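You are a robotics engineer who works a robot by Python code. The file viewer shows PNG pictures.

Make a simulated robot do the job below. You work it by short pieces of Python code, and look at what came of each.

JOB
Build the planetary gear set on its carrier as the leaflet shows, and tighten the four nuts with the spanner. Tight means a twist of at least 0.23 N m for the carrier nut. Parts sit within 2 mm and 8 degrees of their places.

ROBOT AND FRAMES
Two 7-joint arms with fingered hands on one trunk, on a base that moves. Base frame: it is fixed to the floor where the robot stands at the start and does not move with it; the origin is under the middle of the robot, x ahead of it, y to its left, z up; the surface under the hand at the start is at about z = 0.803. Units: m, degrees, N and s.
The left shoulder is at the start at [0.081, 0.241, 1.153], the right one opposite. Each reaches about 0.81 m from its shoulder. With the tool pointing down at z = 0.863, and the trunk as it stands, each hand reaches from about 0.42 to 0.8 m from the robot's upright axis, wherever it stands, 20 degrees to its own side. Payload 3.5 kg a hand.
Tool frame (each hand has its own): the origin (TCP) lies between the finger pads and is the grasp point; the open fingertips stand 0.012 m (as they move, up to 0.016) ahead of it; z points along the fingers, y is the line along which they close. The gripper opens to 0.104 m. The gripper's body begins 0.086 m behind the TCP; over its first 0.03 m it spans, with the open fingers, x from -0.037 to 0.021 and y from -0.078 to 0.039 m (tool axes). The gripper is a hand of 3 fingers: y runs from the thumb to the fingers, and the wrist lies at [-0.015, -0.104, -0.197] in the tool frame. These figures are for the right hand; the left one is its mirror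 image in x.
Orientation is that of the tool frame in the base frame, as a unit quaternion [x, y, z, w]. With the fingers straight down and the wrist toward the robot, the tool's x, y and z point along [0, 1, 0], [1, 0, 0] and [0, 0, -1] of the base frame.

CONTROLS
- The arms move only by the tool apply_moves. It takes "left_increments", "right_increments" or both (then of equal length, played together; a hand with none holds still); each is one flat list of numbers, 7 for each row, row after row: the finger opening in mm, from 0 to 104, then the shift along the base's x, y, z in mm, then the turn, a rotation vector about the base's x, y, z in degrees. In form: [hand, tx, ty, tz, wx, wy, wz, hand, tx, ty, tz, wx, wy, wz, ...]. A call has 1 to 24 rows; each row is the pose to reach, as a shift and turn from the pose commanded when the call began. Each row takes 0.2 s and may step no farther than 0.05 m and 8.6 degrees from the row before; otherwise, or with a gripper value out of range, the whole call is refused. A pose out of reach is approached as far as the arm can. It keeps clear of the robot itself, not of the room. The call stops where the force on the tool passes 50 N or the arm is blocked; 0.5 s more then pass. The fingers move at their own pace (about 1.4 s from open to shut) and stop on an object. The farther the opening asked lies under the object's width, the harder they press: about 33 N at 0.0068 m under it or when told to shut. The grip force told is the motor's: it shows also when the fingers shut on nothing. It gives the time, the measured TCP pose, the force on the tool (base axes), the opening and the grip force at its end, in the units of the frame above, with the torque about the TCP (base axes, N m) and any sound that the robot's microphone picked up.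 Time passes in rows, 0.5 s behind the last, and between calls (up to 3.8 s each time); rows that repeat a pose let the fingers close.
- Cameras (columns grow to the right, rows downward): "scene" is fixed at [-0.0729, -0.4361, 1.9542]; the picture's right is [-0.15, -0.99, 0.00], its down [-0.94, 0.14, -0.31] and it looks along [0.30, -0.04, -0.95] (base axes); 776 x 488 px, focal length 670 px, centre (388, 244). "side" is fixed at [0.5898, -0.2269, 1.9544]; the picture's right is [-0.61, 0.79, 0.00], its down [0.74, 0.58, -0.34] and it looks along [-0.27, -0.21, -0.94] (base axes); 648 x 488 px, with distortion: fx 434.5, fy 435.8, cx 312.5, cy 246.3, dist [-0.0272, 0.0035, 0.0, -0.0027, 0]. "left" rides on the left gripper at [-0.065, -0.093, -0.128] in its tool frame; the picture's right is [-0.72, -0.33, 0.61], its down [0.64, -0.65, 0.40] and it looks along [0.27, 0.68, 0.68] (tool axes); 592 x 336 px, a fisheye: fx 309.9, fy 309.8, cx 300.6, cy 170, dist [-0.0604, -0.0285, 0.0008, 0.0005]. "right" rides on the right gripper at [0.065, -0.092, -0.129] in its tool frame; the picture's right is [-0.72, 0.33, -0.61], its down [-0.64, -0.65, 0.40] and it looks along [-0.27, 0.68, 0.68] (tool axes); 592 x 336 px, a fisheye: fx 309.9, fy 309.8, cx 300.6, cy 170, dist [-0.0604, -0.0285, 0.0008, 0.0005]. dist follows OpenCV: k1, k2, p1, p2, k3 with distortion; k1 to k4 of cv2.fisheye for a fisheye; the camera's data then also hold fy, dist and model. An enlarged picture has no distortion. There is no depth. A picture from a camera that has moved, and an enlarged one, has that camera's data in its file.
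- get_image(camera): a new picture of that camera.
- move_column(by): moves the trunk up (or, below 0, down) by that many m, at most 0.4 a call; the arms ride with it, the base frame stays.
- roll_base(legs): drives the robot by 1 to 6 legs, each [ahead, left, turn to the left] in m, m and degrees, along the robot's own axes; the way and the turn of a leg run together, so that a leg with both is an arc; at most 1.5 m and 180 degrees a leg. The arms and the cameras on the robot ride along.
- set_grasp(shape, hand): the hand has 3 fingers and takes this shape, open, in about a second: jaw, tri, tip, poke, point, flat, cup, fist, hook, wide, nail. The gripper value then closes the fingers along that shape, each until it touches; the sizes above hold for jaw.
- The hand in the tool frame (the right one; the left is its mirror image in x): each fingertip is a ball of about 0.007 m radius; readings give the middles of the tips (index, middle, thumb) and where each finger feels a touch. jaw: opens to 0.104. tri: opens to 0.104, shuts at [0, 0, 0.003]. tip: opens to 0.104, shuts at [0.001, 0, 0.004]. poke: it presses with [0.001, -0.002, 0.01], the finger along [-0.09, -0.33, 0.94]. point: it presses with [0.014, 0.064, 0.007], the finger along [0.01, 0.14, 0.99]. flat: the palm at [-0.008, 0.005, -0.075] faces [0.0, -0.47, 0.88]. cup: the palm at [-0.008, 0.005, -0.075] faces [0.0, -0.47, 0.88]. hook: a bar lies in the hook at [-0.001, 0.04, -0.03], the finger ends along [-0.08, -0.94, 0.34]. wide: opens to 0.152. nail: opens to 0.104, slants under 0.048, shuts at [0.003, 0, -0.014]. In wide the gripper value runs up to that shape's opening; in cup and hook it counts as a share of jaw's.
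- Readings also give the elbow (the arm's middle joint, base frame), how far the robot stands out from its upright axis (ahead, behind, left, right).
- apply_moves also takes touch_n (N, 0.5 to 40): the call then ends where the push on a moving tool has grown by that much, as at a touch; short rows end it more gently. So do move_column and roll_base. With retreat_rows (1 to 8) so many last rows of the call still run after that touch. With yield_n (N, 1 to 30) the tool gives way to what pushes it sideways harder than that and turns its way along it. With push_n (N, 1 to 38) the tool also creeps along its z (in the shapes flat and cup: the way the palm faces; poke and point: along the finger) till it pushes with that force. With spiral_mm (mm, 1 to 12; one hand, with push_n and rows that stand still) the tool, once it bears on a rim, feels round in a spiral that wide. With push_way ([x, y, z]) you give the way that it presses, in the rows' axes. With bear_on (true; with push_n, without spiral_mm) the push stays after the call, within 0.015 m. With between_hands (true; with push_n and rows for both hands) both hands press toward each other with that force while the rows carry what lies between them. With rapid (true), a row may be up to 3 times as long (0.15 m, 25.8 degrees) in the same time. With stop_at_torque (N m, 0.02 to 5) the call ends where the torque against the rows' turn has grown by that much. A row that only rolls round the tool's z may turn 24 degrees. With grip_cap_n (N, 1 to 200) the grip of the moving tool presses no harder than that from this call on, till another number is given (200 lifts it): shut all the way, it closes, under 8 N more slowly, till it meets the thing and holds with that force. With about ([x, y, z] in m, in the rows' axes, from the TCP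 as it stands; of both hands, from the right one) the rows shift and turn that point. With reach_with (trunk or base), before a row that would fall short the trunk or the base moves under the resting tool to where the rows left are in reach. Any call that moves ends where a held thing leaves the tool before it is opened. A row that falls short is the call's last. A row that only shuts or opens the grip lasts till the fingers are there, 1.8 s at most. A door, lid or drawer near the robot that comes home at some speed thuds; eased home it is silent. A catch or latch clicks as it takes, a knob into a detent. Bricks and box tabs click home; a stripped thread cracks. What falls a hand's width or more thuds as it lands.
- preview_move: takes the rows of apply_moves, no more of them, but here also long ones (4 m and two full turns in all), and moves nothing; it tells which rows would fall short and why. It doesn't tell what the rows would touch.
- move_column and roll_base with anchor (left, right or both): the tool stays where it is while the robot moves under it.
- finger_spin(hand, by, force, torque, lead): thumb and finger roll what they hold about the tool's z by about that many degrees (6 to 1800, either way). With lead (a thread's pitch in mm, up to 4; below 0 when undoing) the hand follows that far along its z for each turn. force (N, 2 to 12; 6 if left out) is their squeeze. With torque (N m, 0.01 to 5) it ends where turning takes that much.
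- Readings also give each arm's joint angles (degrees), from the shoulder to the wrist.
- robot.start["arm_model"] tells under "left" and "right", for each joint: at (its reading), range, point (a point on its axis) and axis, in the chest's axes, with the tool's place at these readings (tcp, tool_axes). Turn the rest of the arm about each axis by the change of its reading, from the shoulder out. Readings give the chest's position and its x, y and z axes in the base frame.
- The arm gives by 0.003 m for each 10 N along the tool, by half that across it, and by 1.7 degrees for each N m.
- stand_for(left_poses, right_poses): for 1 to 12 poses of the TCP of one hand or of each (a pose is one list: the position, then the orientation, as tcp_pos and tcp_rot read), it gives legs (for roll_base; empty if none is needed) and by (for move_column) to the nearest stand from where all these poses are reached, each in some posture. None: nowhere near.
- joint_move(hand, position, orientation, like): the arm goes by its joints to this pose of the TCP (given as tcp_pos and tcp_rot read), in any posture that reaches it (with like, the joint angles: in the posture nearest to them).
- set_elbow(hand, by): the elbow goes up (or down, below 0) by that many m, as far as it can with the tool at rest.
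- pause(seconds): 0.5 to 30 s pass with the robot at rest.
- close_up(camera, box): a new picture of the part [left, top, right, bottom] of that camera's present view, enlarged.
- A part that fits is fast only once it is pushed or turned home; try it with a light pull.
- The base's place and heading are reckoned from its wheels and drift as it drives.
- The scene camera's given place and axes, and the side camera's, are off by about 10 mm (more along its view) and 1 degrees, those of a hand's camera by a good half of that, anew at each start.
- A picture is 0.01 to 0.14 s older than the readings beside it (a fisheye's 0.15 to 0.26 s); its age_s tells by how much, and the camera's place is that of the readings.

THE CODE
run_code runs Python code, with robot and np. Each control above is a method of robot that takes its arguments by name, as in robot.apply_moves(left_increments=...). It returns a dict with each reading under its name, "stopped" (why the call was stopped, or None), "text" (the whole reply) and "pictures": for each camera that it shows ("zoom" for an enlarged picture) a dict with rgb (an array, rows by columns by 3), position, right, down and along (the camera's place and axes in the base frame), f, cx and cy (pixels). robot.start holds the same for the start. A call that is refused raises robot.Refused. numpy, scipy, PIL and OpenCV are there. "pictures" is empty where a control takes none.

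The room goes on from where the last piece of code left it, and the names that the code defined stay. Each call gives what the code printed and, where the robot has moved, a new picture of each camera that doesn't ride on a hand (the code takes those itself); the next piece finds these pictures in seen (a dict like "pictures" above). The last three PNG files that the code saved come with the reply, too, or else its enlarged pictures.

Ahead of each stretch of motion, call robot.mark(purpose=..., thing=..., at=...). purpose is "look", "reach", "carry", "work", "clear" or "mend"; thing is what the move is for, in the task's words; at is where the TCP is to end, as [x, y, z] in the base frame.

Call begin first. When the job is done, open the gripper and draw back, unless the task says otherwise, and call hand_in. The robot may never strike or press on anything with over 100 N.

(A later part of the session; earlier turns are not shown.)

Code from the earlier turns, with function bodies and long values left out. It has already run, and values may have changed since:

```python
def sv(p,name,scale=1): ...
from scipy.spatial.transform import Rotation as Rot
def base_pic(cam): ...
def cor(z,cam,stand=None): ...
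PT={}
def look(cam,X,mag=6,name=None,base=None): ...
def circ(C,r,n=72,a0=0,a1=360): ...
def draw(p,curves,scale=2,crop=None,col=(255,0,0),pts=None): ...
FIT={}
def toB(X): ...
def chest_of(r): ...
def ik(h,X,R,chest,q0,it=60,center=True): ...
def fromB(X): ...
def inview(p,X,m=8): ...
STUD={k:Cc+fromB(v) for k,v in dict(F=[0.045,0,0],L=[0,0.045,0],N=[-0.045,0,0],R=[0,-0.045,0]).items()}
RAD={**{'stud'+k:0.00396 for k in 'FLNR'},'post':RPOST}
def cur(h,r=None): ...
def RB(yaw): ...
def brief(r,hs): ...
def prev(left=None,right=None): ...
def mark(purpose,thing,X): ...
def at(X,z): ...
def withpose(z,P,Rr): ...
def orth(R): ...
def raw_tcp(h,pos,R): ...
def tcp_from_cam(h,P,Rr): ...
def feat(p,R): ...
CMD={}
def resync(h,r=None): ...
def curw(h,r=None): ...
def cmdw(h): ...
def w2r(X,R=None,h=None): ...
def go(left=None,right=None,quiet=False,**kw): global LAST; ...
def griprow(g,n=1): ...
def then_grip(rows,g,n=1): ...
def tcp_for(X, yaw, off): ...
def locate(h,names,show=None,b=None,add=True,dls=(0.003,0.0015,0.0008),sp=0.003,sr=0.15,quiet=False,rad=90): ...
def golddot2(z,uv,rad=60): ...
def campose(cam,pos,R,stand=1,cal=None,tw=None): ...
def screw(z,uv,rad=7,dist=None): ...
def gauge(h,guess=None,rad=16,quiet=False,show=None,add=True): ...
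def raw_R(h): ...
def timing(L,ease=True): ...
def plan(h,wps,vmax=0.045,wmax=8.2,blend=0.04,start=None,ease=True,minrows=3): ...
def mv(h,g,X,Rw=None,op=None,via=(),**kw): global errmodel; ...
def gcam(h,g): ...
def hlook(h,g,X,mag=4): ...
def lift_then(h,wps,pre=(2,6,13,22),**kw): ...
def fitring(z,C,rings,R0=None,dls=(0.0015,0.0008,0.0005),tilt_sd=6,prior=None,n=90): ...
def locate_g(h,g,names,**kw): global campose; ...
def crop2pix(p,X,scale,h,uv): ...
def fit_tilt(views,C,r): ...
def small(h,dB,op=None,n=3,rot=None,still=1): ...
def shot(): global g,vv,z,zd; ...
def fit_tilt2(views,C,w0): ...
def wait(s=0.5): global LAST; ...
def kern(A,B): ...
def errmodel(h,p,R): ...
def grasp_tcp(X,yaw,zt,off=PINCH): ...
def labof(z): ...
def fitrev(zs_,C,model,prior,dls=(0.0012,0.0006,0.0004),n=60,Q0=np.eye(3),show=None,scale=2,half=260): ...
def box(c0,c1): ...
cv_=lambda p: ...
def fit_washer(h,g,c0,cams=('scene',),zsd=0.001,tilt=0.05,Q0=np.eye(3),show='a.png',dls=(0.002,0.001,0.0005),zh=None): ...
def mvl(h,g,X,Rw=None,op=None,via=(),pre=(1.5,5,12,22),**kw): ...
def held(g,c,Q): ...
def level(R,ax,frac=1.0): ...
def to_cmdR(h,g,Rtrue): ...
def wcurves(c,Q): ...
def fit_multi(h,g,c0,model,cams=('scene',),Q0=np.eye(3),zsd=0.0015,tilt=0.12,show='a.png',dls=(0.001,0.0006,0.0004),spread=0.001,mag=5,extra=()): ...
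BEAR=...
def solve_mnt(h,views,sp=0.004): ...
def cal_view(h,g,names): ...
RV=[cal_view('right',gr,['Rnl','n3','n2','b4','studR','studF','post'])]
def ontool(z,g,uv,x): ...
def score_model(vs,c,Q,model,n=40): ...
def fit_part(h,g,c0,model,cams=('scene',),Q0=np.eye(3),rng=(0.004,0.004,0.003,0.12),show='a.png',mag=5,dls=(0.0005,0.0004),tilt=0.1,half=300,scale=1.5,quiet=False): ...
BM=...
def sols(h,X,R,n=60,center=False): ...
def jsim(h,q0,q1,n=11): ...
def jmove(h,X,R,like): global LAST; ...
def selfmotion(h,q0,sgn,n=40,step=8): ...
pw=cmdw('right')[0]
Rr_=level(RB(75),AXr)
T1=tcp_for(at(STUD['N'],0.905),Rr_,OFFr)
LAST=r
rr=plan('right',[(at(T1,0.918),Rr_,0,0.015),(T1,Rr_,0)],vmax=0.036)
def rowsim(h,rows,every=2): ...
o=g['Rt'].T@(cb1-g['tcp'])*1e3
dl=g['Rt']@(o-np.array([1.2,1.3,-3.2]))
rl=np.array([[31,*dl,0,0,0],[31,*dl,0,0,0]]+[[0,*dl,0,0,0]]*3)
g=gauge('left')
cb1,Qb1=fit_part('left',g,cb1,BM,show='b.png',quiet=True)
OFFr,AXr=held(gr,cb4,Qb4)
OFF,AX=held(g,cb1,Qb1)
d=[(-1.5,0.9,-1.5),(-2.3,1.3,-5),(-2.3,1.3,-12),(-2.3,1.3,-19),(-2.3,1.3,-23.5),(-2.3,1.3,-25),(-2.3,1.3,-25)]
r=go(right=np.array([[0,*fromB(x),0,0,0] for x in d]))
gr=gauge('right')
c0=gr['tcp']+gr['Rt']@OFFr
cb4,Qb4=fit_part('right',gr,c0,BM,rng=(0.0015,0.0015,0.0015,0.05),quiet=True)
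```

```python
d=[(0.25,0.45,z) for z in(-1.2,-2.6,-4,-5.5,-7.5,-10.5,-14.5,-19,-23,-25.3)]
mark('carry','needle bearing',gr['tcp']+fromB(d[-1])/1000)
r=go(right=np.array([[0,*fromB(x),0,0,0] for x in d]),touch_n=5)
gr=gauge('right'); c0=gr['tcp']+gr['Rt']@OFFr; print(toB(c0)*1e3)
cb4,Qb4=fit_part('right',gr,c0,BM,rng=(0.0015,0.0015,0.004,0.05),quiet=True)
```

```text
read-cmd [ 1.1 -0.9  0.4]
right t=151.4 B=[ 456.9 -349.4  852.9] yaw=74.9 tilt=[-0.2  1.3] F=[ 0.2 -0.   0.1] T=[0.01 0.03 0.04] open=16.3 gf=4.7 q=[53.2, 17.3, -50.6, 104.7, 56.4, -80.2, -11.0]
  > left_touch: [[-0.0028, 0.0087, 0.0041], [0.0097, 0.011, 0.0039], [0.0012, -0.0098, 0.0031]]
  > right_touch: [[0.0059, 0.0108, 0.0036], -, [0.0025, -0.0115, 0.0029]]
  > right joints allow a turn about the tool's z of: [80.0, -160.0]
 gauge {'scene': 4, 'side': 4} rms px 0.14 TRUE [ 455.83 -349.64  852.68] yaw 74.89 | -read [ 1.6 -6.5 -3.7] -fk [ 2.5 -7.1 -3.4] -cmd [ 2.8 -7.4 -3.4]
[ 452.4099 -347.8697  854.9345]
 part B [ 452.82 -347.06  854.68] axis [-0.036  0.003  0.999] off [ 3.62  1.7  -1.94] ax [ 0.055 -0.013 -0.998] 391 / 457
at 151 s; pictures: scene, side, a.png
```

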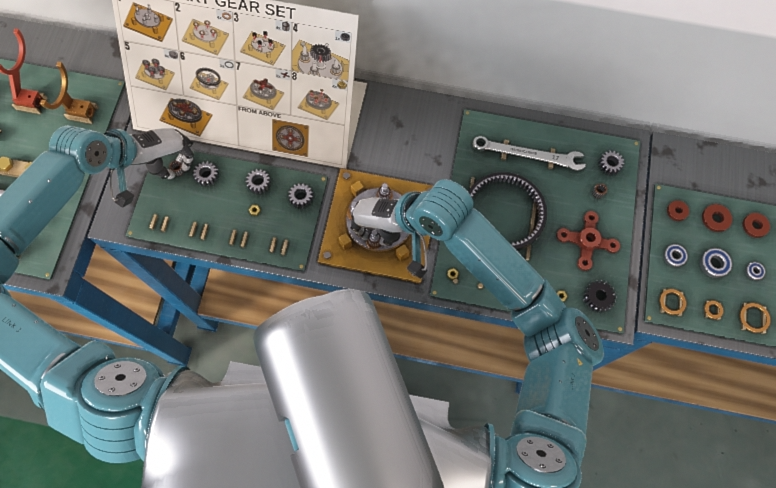

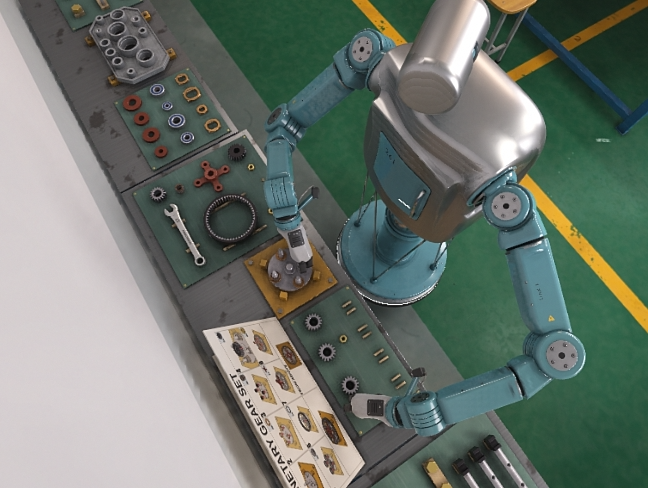

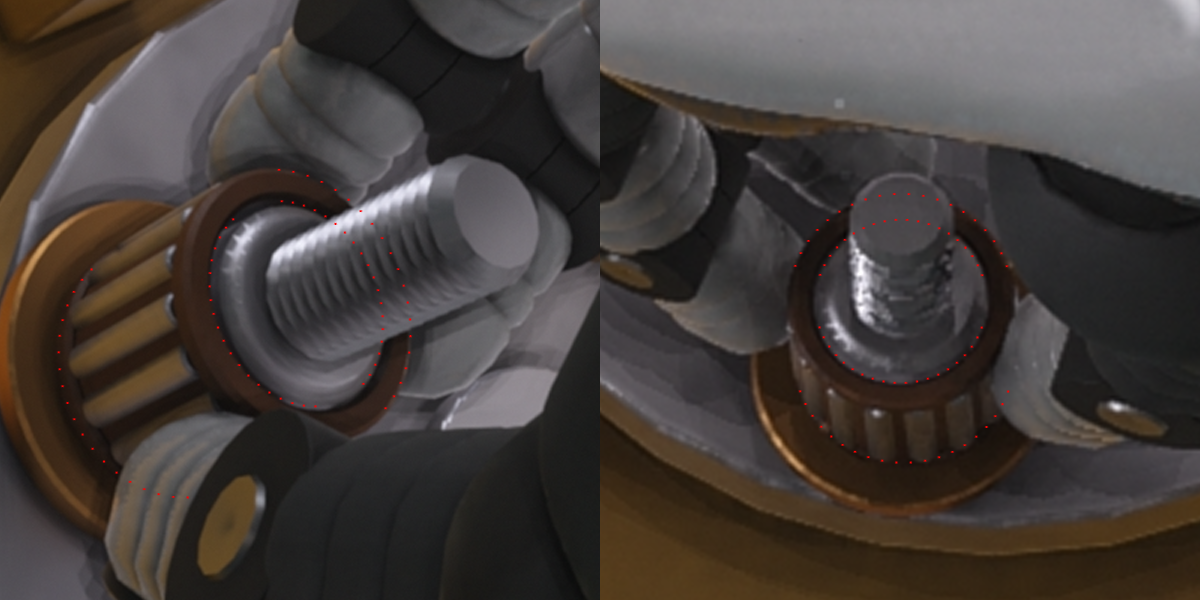

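```python
mark('clear','needle bearing',at(gr['tcp'],0.905))
r=go(right=griprow(32,2),quiet=True)
p0=gr['tcp']; Tr=grasp_tcp(BEAR['b3'],45,0.842,np.array([-0.001,0.0013,0.004]))
rr=plan('right',[(at(p0,0.908),None,32,0.02),(at(Tr,0.885),45,33,0.04),(Tr,45,33)])
AX=np.array([-0.028,0.02,-1]); AX/=np.linalg.norm(AX); Rl=level(RB(-20),AX); S=STUD['L']
T1=tcp_for(at(S,0.905),Rl,OFF)
rl=lift_then('left',[(at(g['tcp'],0.895),None,0,0.04),(at(T1,0.913),Rl,0,0.015),(T1,Rl,0)],pre=(1.5,5,11,20),vmax=0.04)
print(len(rl),len(rr)); prev(left=rl,right=rr); rowsim('right',rr,4)
mark('carry','needle bearing',T1)
r=go(left=np.vstack([rl,rl[-1:]]),right=rr)
gr=gauge('right'); g=gauge('left')
c1,Q=fit_part('left',g,g['tcp']+g['Rt']@OFF,BM,show='a.png',quiet=True)
cb3,Qb3=fit_part('right',gr,BEAR['b3'],BM,show='b.png',quiet=True,rng=(0.002,0.002,0.002,0.02),tilt=0.01)
```

```text
17 14
17 rows: every row is in reach
left fingertips at the last pose, as now bent (base frame): [[0.37, -0.463, 0.901], [0.382, -0.451, 0.901], [0.351, -0.44, 0.901]]
right fingertips at the last pose, as now bent (base frame): [[0.372, -0.888, 0.842], [0.379, -0.904, 0.842], [0.332, -0.914, 0.843]]
   [ 55  17 -50 106  58 -82 -10] [ 0.31 -0.67  0.96] 0.0
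   [ 55  32 -37 104  67 -83 -16] [ 0.3  -0.74  0.98] 0.0
   [ 57  41 -29  82  73 -80 -33] [ 0.28 -0.79  1.01] 0.0
   [ 62  39 -27  55  74 -74 -50] [ 0.3  -0.78  1.02] 0.0
   [ 62  39 -27  55  74 -74 -50] [ 0.3  -0.78  1.02] 0.0
  read-cmd [0.3 2.4 0.7]
  read-cmd [ 0.4  0.2 -0.7]
left t=157.0 B=[ 495.4 -302.8  902.6] yaw=-20.0 tilt=[-2.4 -1. ] F=[ 0.1 -0.1 -0.6] T=[-0.02 -0.04  0.02] open=13.4 gf=4.4 q=[73.6, 32.5, -70.9, 119.3, 40.3, -82.2, 58.6]
right t=157.0 B=[ 639.2 -735.1  841.3] yaw=45.1 tilt=[-0.1  0.1] F=[-0.3 -0.  -0.2] T=[-0.02 -0.01 -0.01] open=32.0 gf=0.0 q=[61.6, 38.5, -26.3, 54.6, 72.4, -74.5, -50.4]
  > left_touch: [[-0.0025, 0.0083, 0.004], [0.0088, 0.011, 0.0039], [0.0013, -0.0098, 0.0027]]
  > left joints allow a turn about the tool's z of: [210.0, -120.0]
  > right joints allow a turn about the tool's z of: [150.0, -20.0]
 gauge {'scene': 4, 'side': 4} rms px 0.15 TRUE [ 639.09 -735.73  842.01] yaw 45.12 | -read [ 0.7 -5.9 -3.3] -fk [ 1.  -7.  -3.6] -cmd [ 1.  -5.8 -3.9]
 gauge {'scene': 4, 'side': 4} rms px 0.22 TRUE [ 495.37 -302.99  903.05] yaw -20.06 | -read [ 0.6 -4.5 -3.1] -fk [ 1.2 -4.9 -3.6] -cmd [ 0.9 -2.1 -2.3]
 part B [ 498.4  -300.23  905.82] axis [ 0.059 -0.004  0.998] off [ 3.55  1.96 -2.83] ax [-0.015  0.083 -0.996] 362 / 438
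 part B [ 640.94 -736.11  821.87] axis [-0.027  0.009  1.   ] off [-1.57  1.08 20.14] ax [ 0.026 -0.015 -1.   ] 434 / 480
at 157 s; pictures: scene, side, a.png, b.png
```

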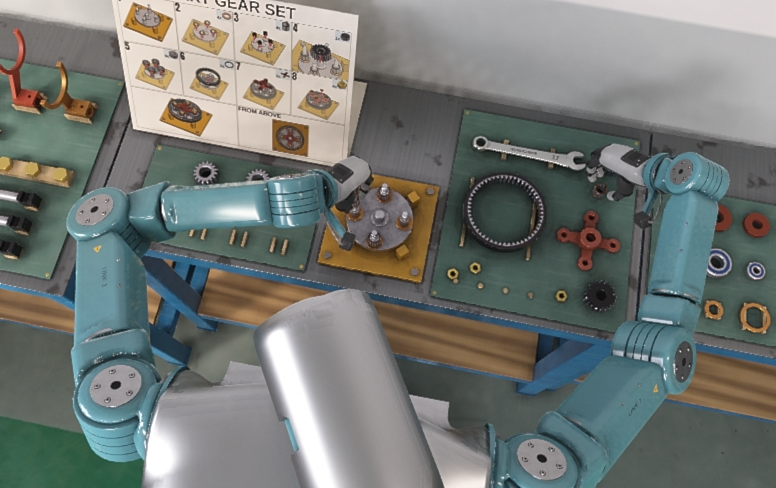

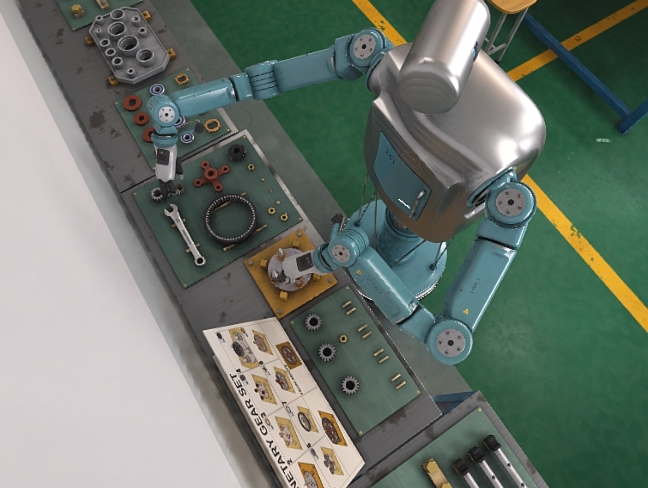

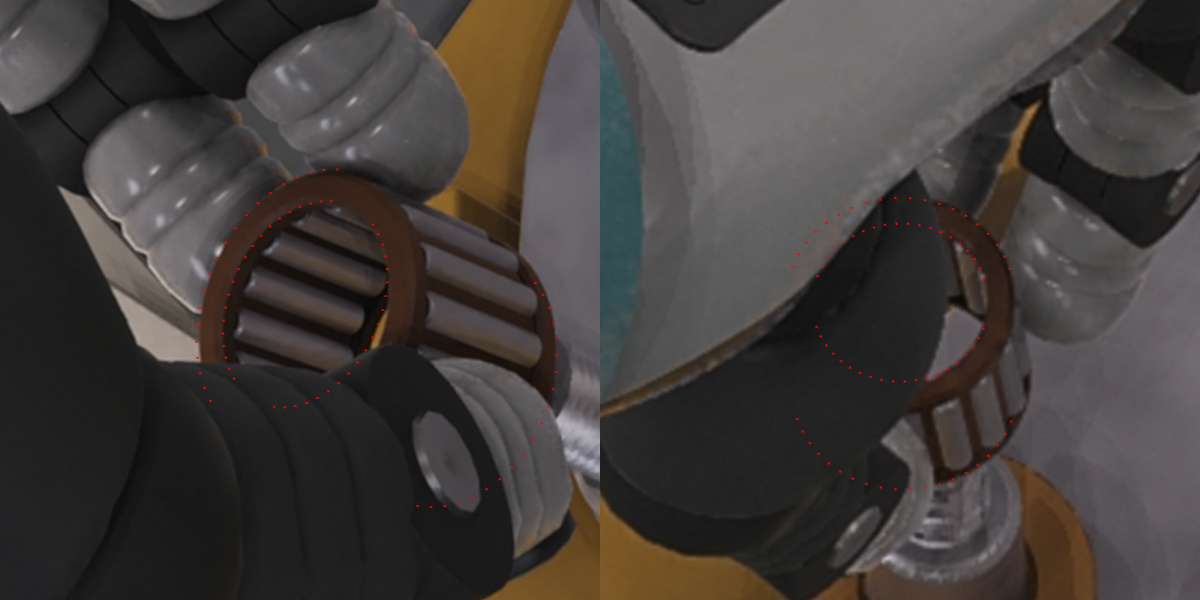

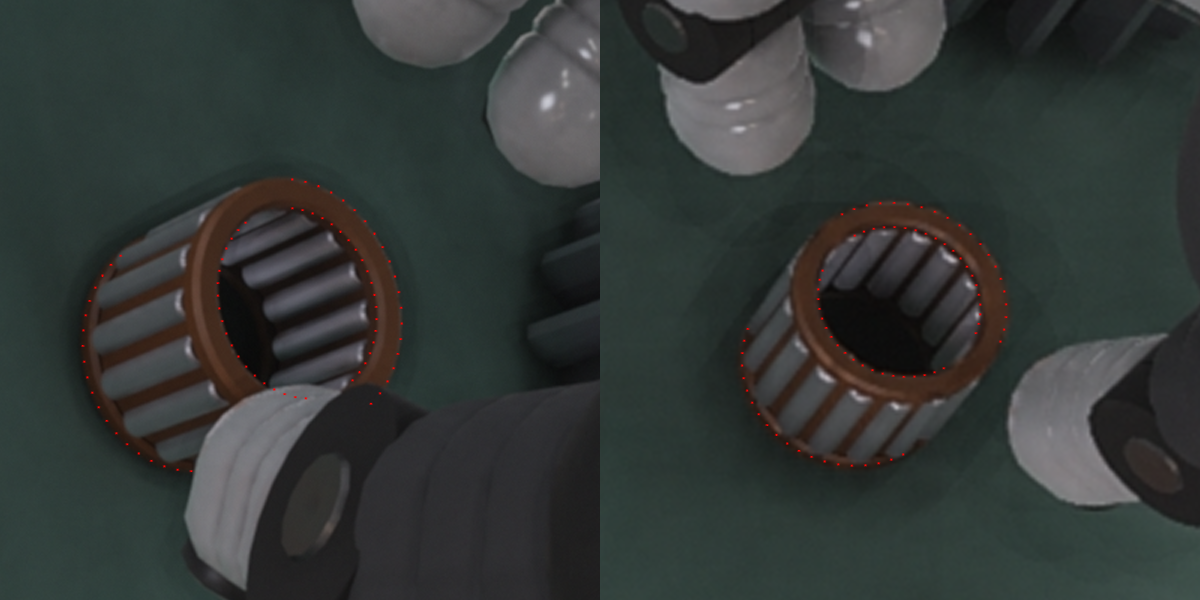

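```python
OFF,_=held(g,c1,Q); AX=np.array([-0.02,0.06,-1]); AX/=np.linalg.norm(AX); Rl=level(g['Rt'],AX); Rc_=to_cmdR('left',g,Rl)
adj=fromB([0.0,0.0012,0.001])
T1=tcp_for(at(S,0.899),Rl,OFF)+adj; T2=tcp_for(at(S,0.880),Rl,OFF)+adj
rl=mv('left',g,T2,Rc_,via=[(T1,Rc_,None,0.003)],vmax=0.008); print(np.round(rl,1))
Tr=grasp_tcp(cb3,45,0.8200,np.array([-0.0015,0.0013,0.004])); er=toB(Tr-gr['tcp'])*1e3; print(er)
rr=small('right',er,op=33,n=5,still=1)
mark('carry','needle bearing',T2)
r=go(left=np.vstack([rl,rl[-1:]]),right=rr)
g=gauge('left'); c0=g['tcp']+g['Rt']@OFF; print(toB(c0)*1e3)
c1,Q=fit_part('left',g,c0,BM,rng=(0.0015,0.0015,0.0015,0.05),quiet=True)
gr=gauge('right'); print(np.round(gr['Rt'].T@(cb3-gr['tcp'])*1e3,2),r['right_fingertips'])
```

```text
[[  0.   -0.5  -0.4  -3.3  -0.4  -1.1   0. ]
 [  0.   -0.9  -0.7  -9.9  -0.7  -1.9   0. ]
 [  0.   -0.9  -0.7 -17.3  -0.7  -1.9   0. ]
 [  0.   -0.9  -0.8 -22.1  -0.7  -1.9   0. ]
 [  0.   -0.9  -0.8 -24.4  -0.7  -1.9   0. ]
 [  0.   -0.9  -0.8 -24.9  -0.7  -1.9   0. ]]
[ -0.1372  -0.2316 -22.012 ]
  read-cmd [ 0.3  1.2 -1.5]
  read-cmd [-0.5 -0.3  1.3]
left t=158.5 B=[ 494.8 -305.   875.5] yaw=-20.1 tilt=[-1.7 -2.5] F=[-0.3  0.3 -0.1] T=[ 0.03 -0.01  0.02] open=13.4 gf=5.1 q=[70.2, 32.5, -73.3, 119.1, 34.0, -79.8, 59.5]
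right t=158.5 B=[ 638.2 -736.7  821.6] yaw=45.1 tilt=[-0.1  0.1] F=[-0.5 -0.9 -0.5] T=[-0.   -0.02 -0.01] open=32.0 gf=0.1 q=[60.3, 37.6, -26.1, 52.4, 72.4, -72.4, -52.7]
  > left_touch: [[-0.003, 0.0098, 0.0038], [0.0089, 0.0108, 0.0036], [0.0006, -0.0104, 0.0036]]
  > left joints allow a turn about the tool's z of: [210.0, -110.0]
  > right joints allow a turn about the tool's z of: [150.0, -20.0]
 gauge {'scene': 4, 'side': 4} rms px 0.2 TRUE [ 494.24 -304.61  876.36] yaw -20.14 | -read [ 0.  -3.9 -2.6] -fk [ 0.8 -4.8 -3. ] -cmd [ 0.4 -2.7 -4.1]
[ 497.1804 -301.8595  879.2403]
 part B [ 496.89 -301.55  879.08] axis [-0.03   0.038  0.999] off [ 3.74  1.58 -2.7 ] ax [ 0.01   0.011 -1.   ] 373 / 429
 gauge {'scene': 4, 'side': 4} rms px 0.13 TRUE [ 638.21 -736.22  821.46] yaw 45.1 | -read [ 0.8 -5.7 -3.7] -fk [ 0.5 -6.4 -3.9] -cmd [ 0.3 -6.  -2.5]
[-1.85  2.   -0.42] [[0.0055, 0.0231, 0.004], [-0.0106, 0.0227, 0.0039], [-0.0005, -0.0233, 0.003]]
at 159 s; pictures: scene, side, a.png
```

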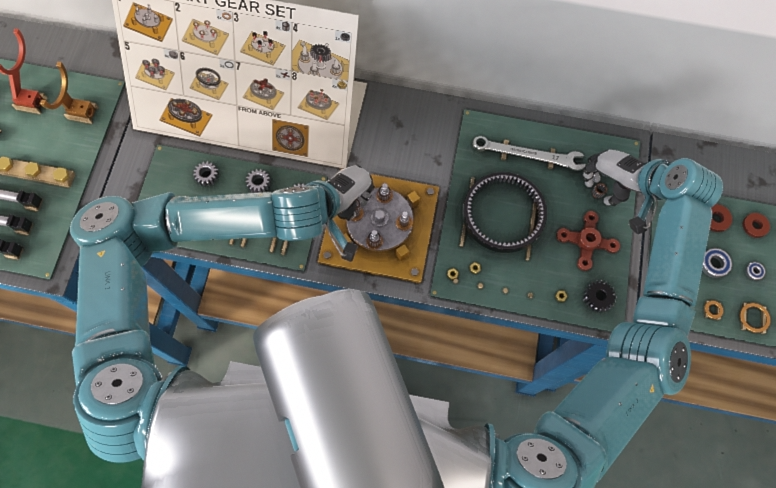

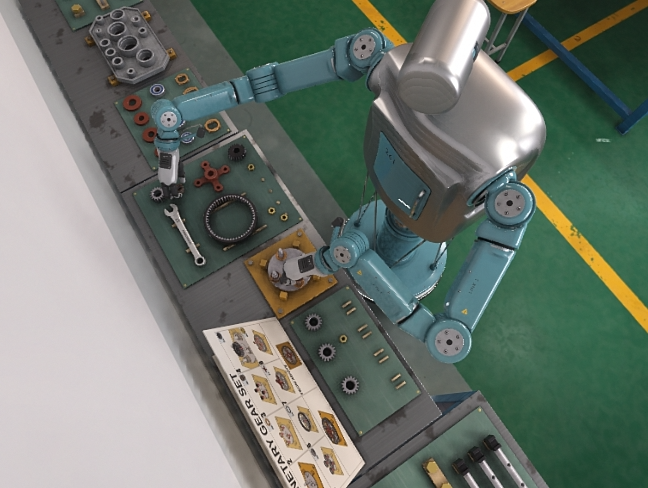

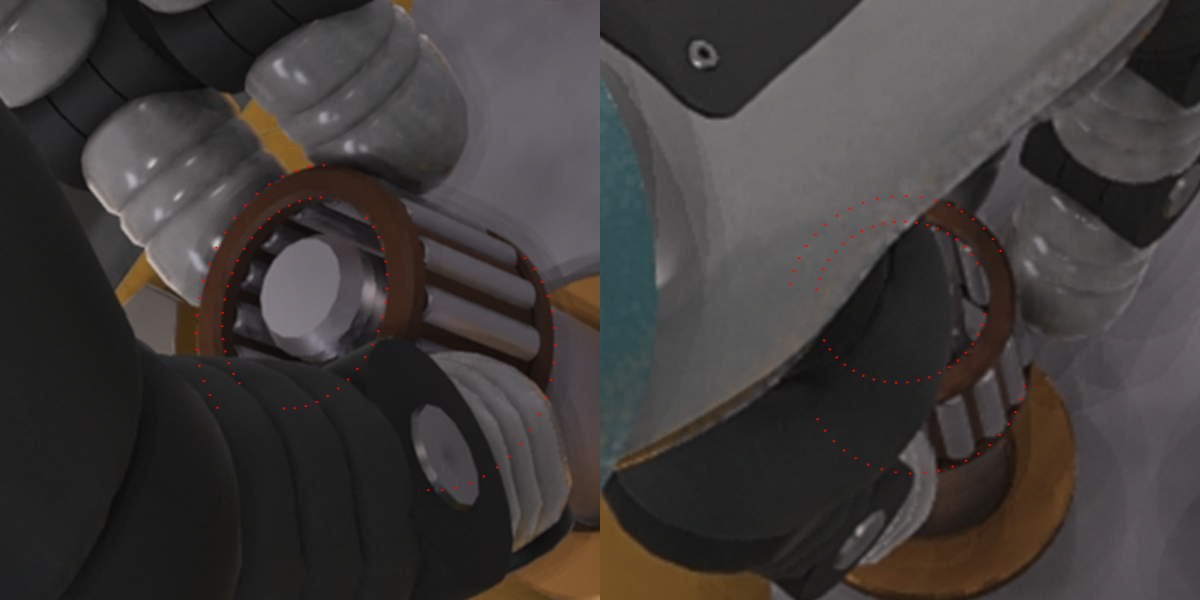

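```python
d=[(0.5,-0.1,z) for z in(-0.4,-1.3,-2.5,-4,-6,-9,-13,-17,-21,-23.5)]
o=gr['Rt'].T@(cb3-gr['tcp'])*1e3; dr=gr['Rt']@(o-np.array([-1.5,1.3,-1.7]))
rr=np.array([[31,*dr,0,0,0],[31,*dr,0,0,0]]+[[0,*dr,0,0,0]]*3)
mark('carry','needle bearing',g['tcp']+fromB(d[-1])/1000)
r=go(left=np.array([[0,*fromB(x),0,0,0] for x in d]),right=rr,grip_cap_n=5)
g=gauge('left'); c0=g['tcp']+g['Rt']@OFF; print(toB(c0)*1e3)
c1,Q=fit_part('left',g,c0,BM,rng=(0.0015,0.0015,0.004,0.05),quiet=True)
gr=gauge('right'); cb3,Qb3=fit_part('right',gr,cb3,BM,show='b.png',quiet=True); print(r['right_fingertips'])
```

```text
read-cmd [-0.5  0.3 -0.6]
  read-cmd [-0.2 -0.6  1.4]
left t=160.8 B=[ 494.5 -305.9  852.9] yaw=-20.0 tilt=[-1.8 -2.8] F=[1.2 0.8 0.1] T=[ 0.05 -0.01 -0.02] open=13.2 gf=4.8 q=[68.5, 32.4, -75.7, 117.5, 30.9, -77.0, 60.4]
right t=160.8 B=[ 639.2 -736.7  820.4] yaw=45.1 tilt=[-0.2  0.3] F=[-0.   0.6 -0.3] T=[ 0.01 -0.03  0.02] open=17.8 gf=3.0 q=[60.5, 37.3, -26.2, 51.7, 72.3, -72.2, -53.0]
  > left_touch: [[-0.0023, 0.0091, 0.0043], [0.0088, 0.0105, 0.0039], [0.0018, -0.01, 0.0036]]
  > right_touch: [[0.0025, 0.011, 0.0042], [-0.0075, 0.01, 0.0039], [-0.0016, -0.0105, 0.0027]]
  > left joints allow a turn about the tool's z of: [210.0, -50.0]
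  > right joints allow a turn about the tool's z of: [150.0, -10.0]
 gauge {'scene': 4, 'side': 4} rms px 0.23 TRUE [ 494.51 -306.02  853.21] yaw -20.05 | -read [ 0.6 -4.4 -3.2] -fk [ 1.  -4.6 -3.6] -cmd [ 0.1 -4.  -3.8]
[ 497.4448 -303.2724  856.0901]
 part B [ 497.4  -302.95  855.95] axis [ 0.032 -0.018  0.999] off [ 3.84  1.8  -2.7 ] ax [-0.02   0.09  -0.996] 329 / 432
 gauge {'scene': 4, 'side': 4} rms px 0.11 TRUE [ 638.97 -735.9   820.34] yaw 45.07 | -read [ 0.5 -5.4 -3.8] -fk [ 0.3 -6.4 -3.6] -cmd [ 0.3 -5.9 -2.3]
 part B [ 640.78 -734.92  822.13] axis [-0.002  0.006  1.   ] off [-0.59  1.98 -1.79] ax [ 0.006 -0.001 -1.   ] 410 / 480
[[0.0056, 0.0172, 0.0039], [-0.0101, 0.0141, 0.0038], [-0.0002, -0.0165, 0.0036]]
at 161 s; pictures: scene, side, a.png, b.png
```

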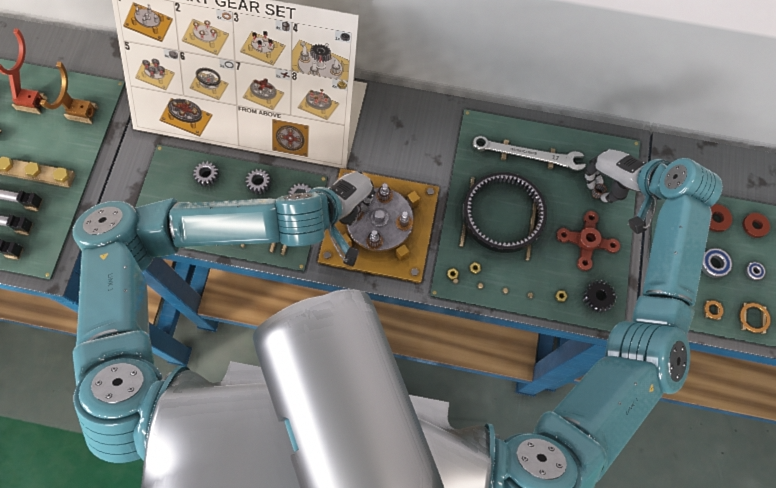

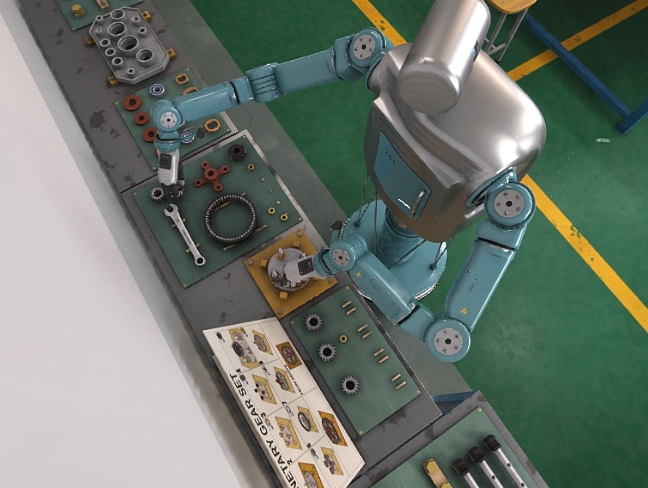

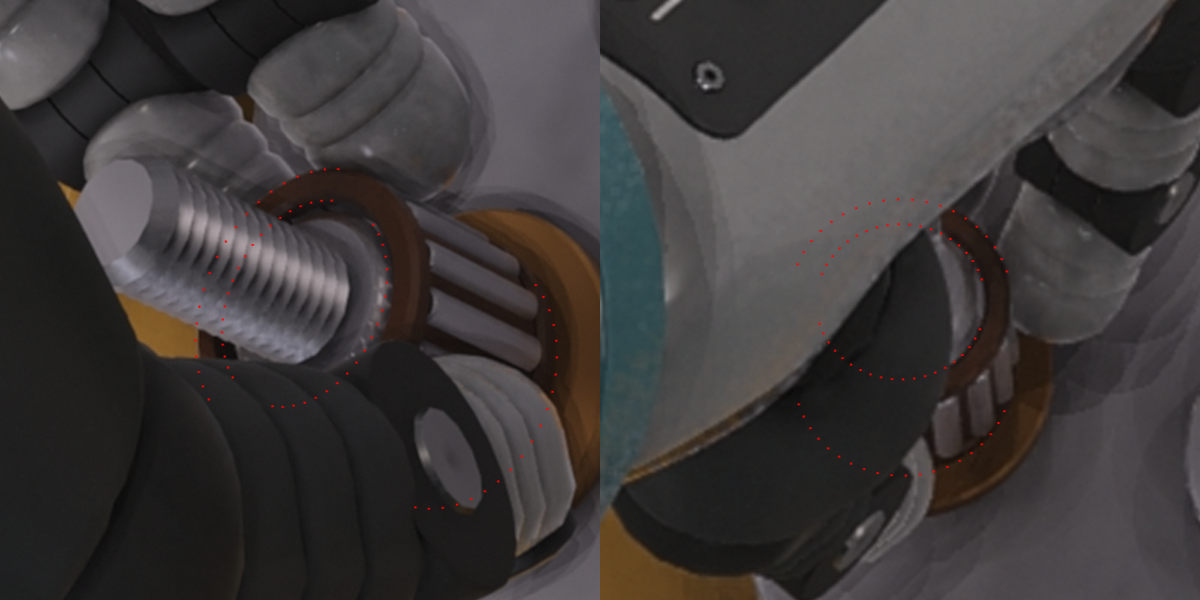

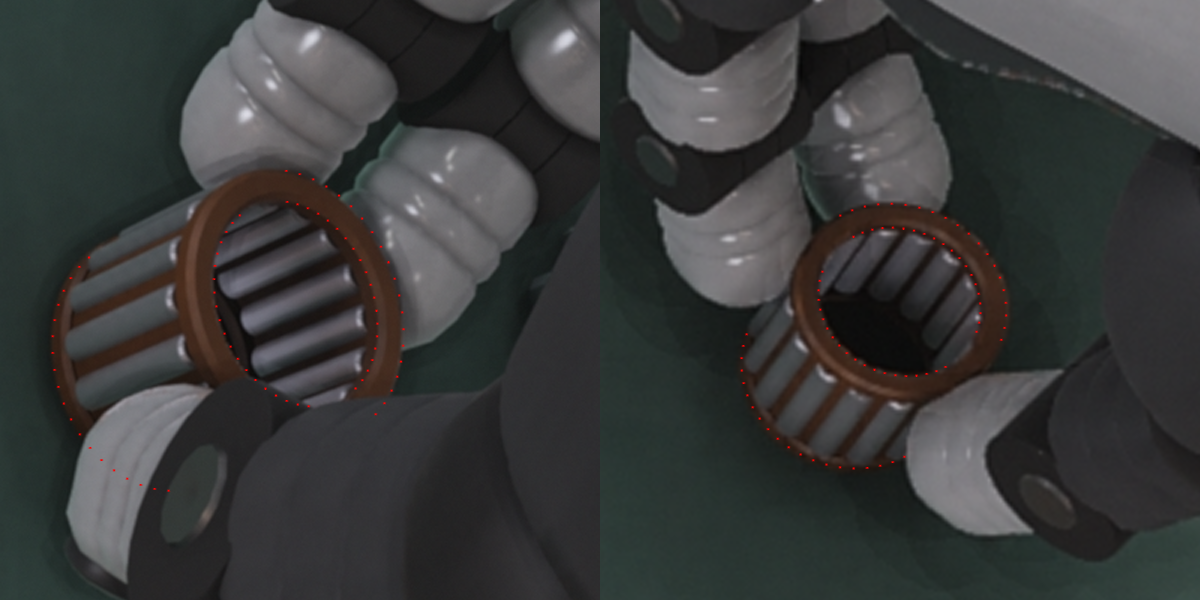

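```python
mark('clear','needle bearing',at(g['tcp'],0.905))
r=go(left=griprow(32,2),quiet=True)
p0=g['tcp']; GP={'left':np.array([0.001,0.0008,0]),'right':np.array([-0.001,0.0008,0])}
Tl=grasp_tcp(FIT['pl3'],-12.1,0.846,GP['left'])
rl=plan('left',[(at(p0,0.905),None,32,0.02),(at(Tl,0.89),-12.1,58,0.03),(Tl,-12.1,58)],vmax=0.03)
OFFr,AXr=held(gr,cb3,Qb3); Rr_=RB(15); S=STUD['R']; T1=tcp_for(at(S,0.905),Rr_,OFFr)
rr=lift_then('right',[(at(gr['tcp'],0.895),None,0,0.04),(at(T1,0.913),Rr_,0,0.015),(T1,Rr_,0)],pre=(1.5,5,11,20),vmax=0.04)
print(len(rl),len(rr)); prev(left=rl,right=rr); rowsim('right',rr,4)
mark('carry','needle bearing',T1)
r=go(left=rl,right=np.vstack([rr,rr[-1:]]))
gr=gauge('right'); g=gauge('left')
cb3,Qb3=fit_part('right',gr,gr['tcp']+gr['Rt']@OFFr,BM,show='a.png',quiet=True)
sv(hlook('left',g,FIT['pl3'],3),'b.png',1.5)
```

```text
10 18
18 rows: every row is in reach
left fingertips at the last pose, as now bent (base frame): [[0.439, -0.371, 0.845], [0.448, -0.356, 0.845], [0.402, -0.341, 0.846]]
right fingertips at the last pose, as now bent (base frame): [[0.351, -0.526, 0.903], [0.347, -0.543, 0.903], [0.318, -0.53, 0.904]]
   [ 60  37 -26  52  72 -72 -53] [ 0.3  -0.77  1.01] 0.0
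   [ 62  39 -26  56  72 -76 -49] [ 0.3  -0.78  1.03] 0.0
   [ 54  42 -28  93  61 -78  -8] [ 0.27 -0.79  1.  ] 0.0
   [ 53  29 -39 114  38 -91  28] [ 0.29 -0.73  0.97] 0.0
   [  55   14  -51  116   22 -103   46] [ 0.32 -0.65  0.96] 0.0
   [  55   14  -51  116   22 -103   46] [ 0.31 -0.65  0.96] 0.0
  read-cmd [-0.3 -0.5  0.3]
  read-cmd [ 0.8  0.4 -0. ]
left t=166.4 B=[ 517.7 -195.7  846.3] yaw=-12.1 tilt=[ 0.  -0.2] F=[ 0.7  0.1 -0.3] T=[-0.02  0.    0.02] open=55.8 gf=0.1 q=[66.4, 46.9, -70.4, 116.5, 37.5, -71.8, 55.4]
right t=166.4 B=[ 496.4 -391.8  903.2] yaw=15.0 tilt=[-0.   0.2] F=[ 0.7 -0.5 -1. ] T=[-0.    0.03 -0.02] open=16.8 gf=3.8 q=[54.9, 13.9, -50.4, 115.8, 21.6, -103.2, 46.0]
  > right_touch: [[0.004, 0.0104, 0.0043], [-0.0081, 0.0091, 0.0043], [-0.0007, -0.0104, 0.0031]]
  > left joints allow a turn about the tool's z of: [200.0, -120.0]
  > right joints allow a turn about the tool's z of: [20.0, -210.0]
 gauge {'scene': 4, 'side': 4} rms px 0.22 TRUE [ 494.65 -392.89  903.52] yaw 14.96 | -read [ 0.4 -7.4 -3.2] -fk [ 1.3 -6.3 -3.5] -cmd [ 1.3 -7.  -3.2]
 gauge {'scene': 3, 'side': 4} rms px 0.17 TRUE [ 517.93 -195.88  846.23] yaw -12.13 | -read [ 0.8 -4.9 -3.5] -fk [ 0.7 -5.  -4.6] -cmd [ 0.5 -5.5 -3.2]
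 part B [ 497.17 -392.67  904.94] axis [0.06  0.073 0.996] off [-0.44  2.49 -1.42] ax [ 0.054  0.074 -0.996] 356 / 439
at 166 s; pictures: scene, side, a.png, b.png
```

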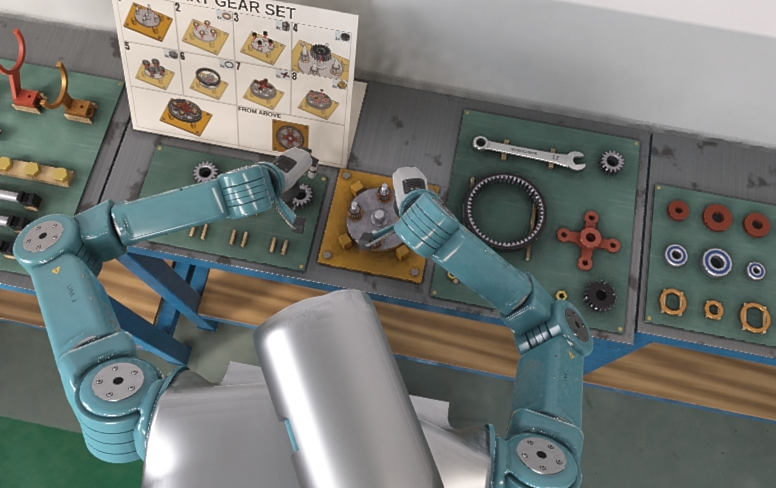

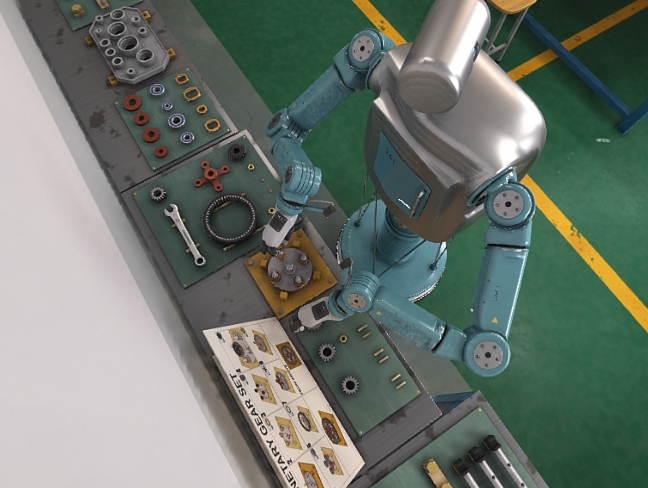

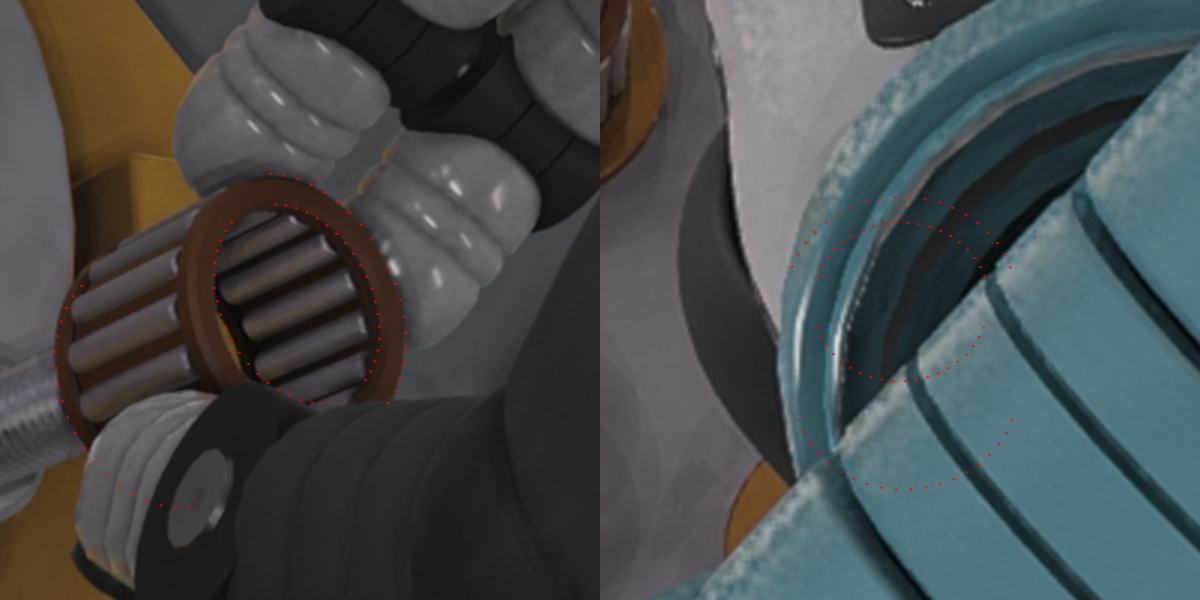

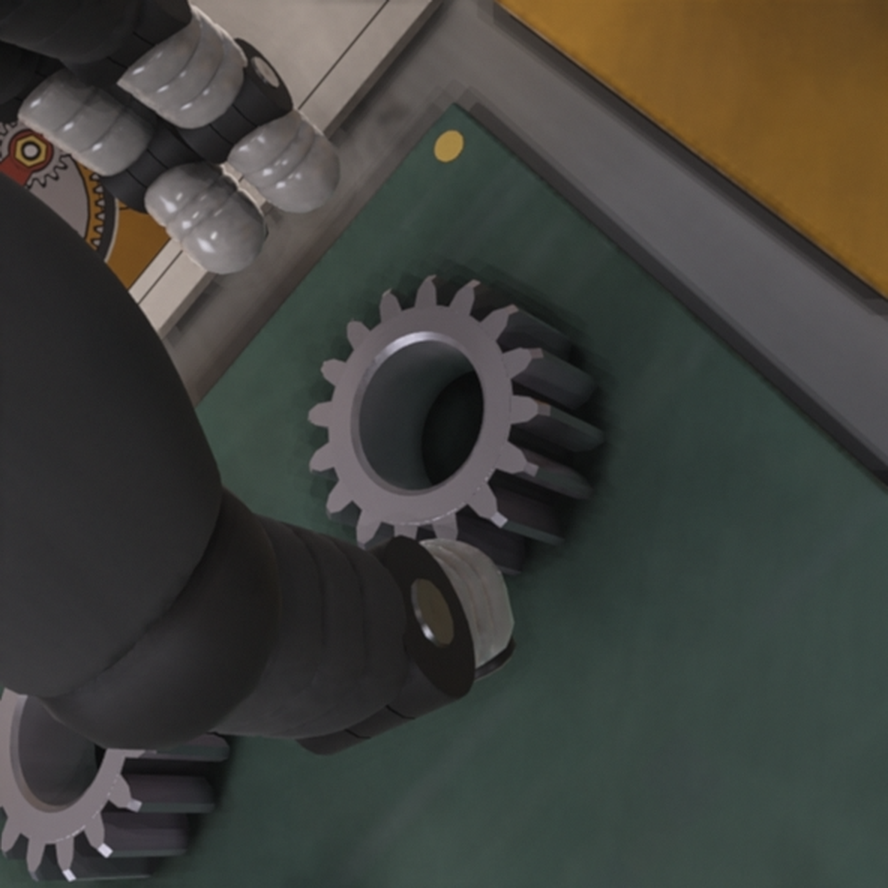

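```python
c0=gr['tcp']+gr['Rt']@OFFr; print(toB(c0)*1e3)
cb3,Qb3=fit_part('right',gr,c0,BM,cams=(),show='a.png',rng=(0.001,0.001,0.001,0.05),tilt=0.03)
sv(draw(look('side',c0),[circ(c0,0.0108,36),circ(c0-[0,0,0.0195],0.0108,36)],4,(c0,300)),'b.png')
S=STUD['R']; zh=hlook('right',gr,at(S,0.868),3.5)
sv(draw(zh,[circ(at(STUD[k],z_),r_,24) for k in 'RNFL' for z_,r_ in((0.8793,0.004),(0.8557,0.008),(0.8352,0.015))]+[circ(PT['post'],0.007,24)],1.5),'c.png')
```

```text
[ 496.7137 -392.9454  905.3125]
 part B [ 497.11 -392.99  904.77] axis [0.029 0.024 0.999] off [-0.73  2.35 -1.25] ax [ 0.015  0.031 -0.999] 194 / 240
   [('ri', 0.01085, 'far', 57, 60, -0.07), ('ri', 0.0083, 'near', 38, 60, 0.02), ('ri', 0.0083, 'far', 53, 60, 0.03), ('ri', 0.0108, 'near', 46, 60, 0.01)]
at 166 s; pictures: a.png, b.png, c.png
```

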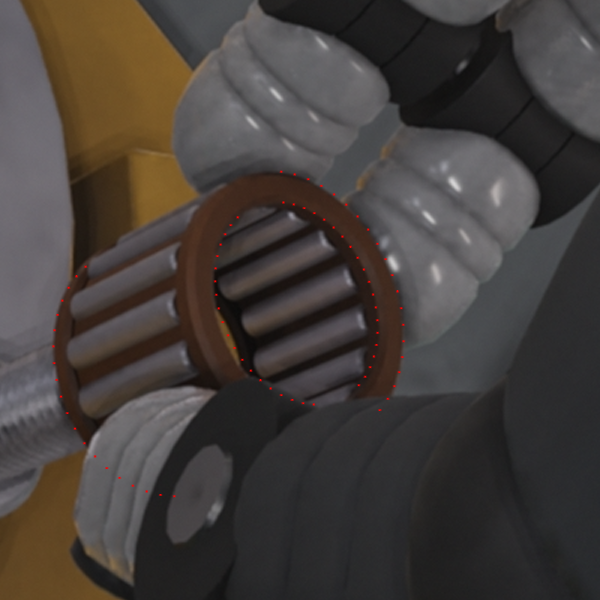

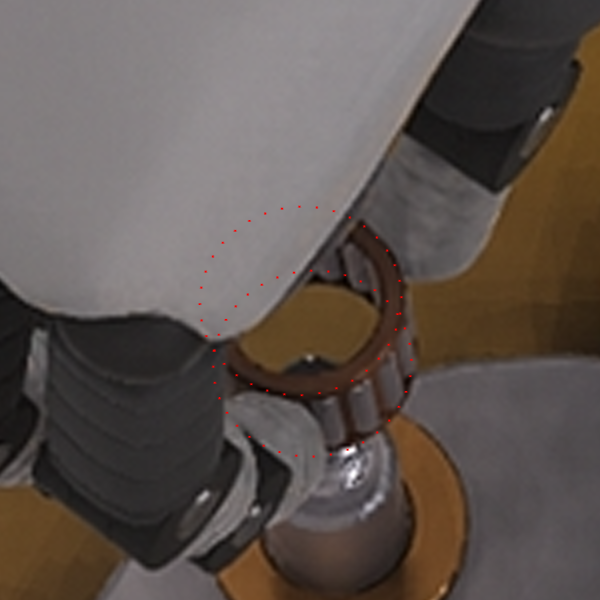

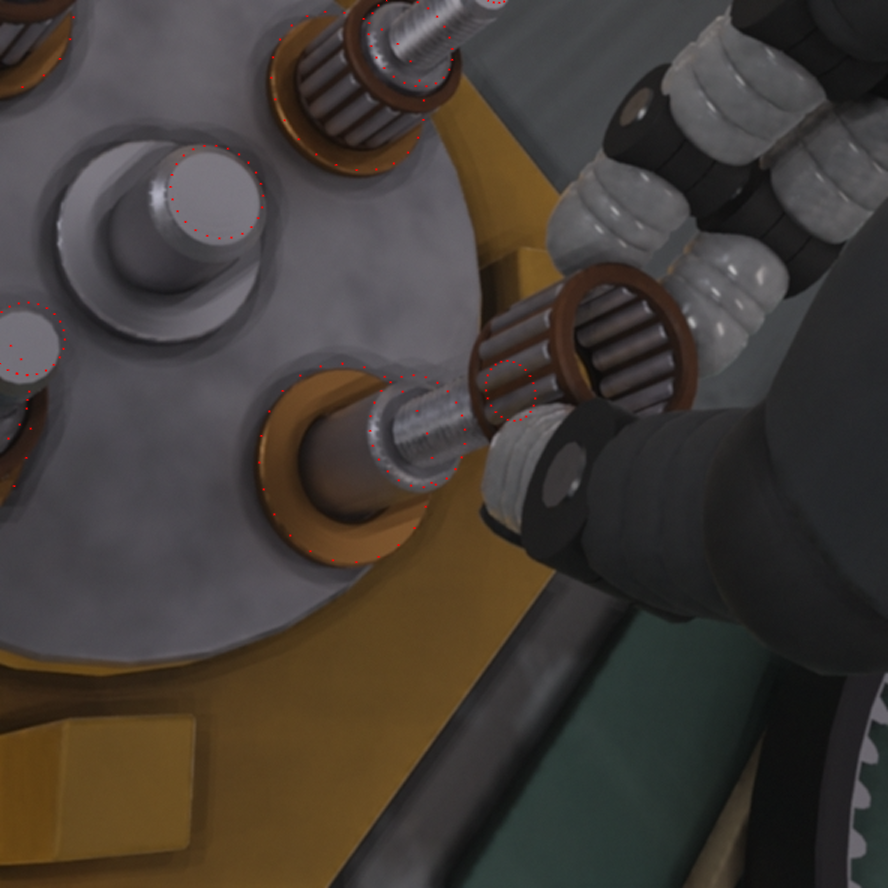

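```python
b=base_pic('right'); p=withpose(cor(b,'right'),*gcam('right',gr)); print([k for k,X in PT.items() if inview(p,X,2)])
sv(draw(p,[circ(X,RAD.get(k,0.003),16) for k,X in PT.items() if inview(p,X,2)],2.5),'a.png')
gr=gauge('right',add=False)
v2=cal_view('right',gr,['studN','studF','studL','post','Rnl','n2','n3'])
M2=solve_mnt('right',RV+[v2])
```

```text
['Lfr', 'Lnr', 'Rfl', 'Rfr', 'studF', 'studL', 'studN', 'studR', 'post', 'w3', 'w4', 'pl2', 'pl3', 'pl4', 'n1', 'w4t']
 gauge {'scene': 3, 'side': 4} rms px 0.17 TRUE [ 494.68 -392.8   903.34] yaw 14.95 | -read [ 0.5 -7.3 -3.4] -fk [ 1.4 -6.2 -3.7] -cmd [ 1.3 -6.9 -3.4]
studN 3.94 (72, 0.019, 1.0)
studF 4.06 (70, 0.212, 0.5)
studL 3.94 (72, 0.022, 1.0)
post 7.31 (71, 0.087, 0.8)
Rnl out
n2 out
n3 out
{'Rnl': 0.43, 'n3': 0.59, 'n2': 0.43, 'b4': 0.53, 'studR': 0.53, 'studF': 0.47, 'post': 0.25}
{'studN': 0.58, 'studL': 0.68, 'post': 0.33}
mount [  72.13  -94.44 -134.37] [ 0.27 -0.23  0.14]
at 166 s; pictures: a.png
```

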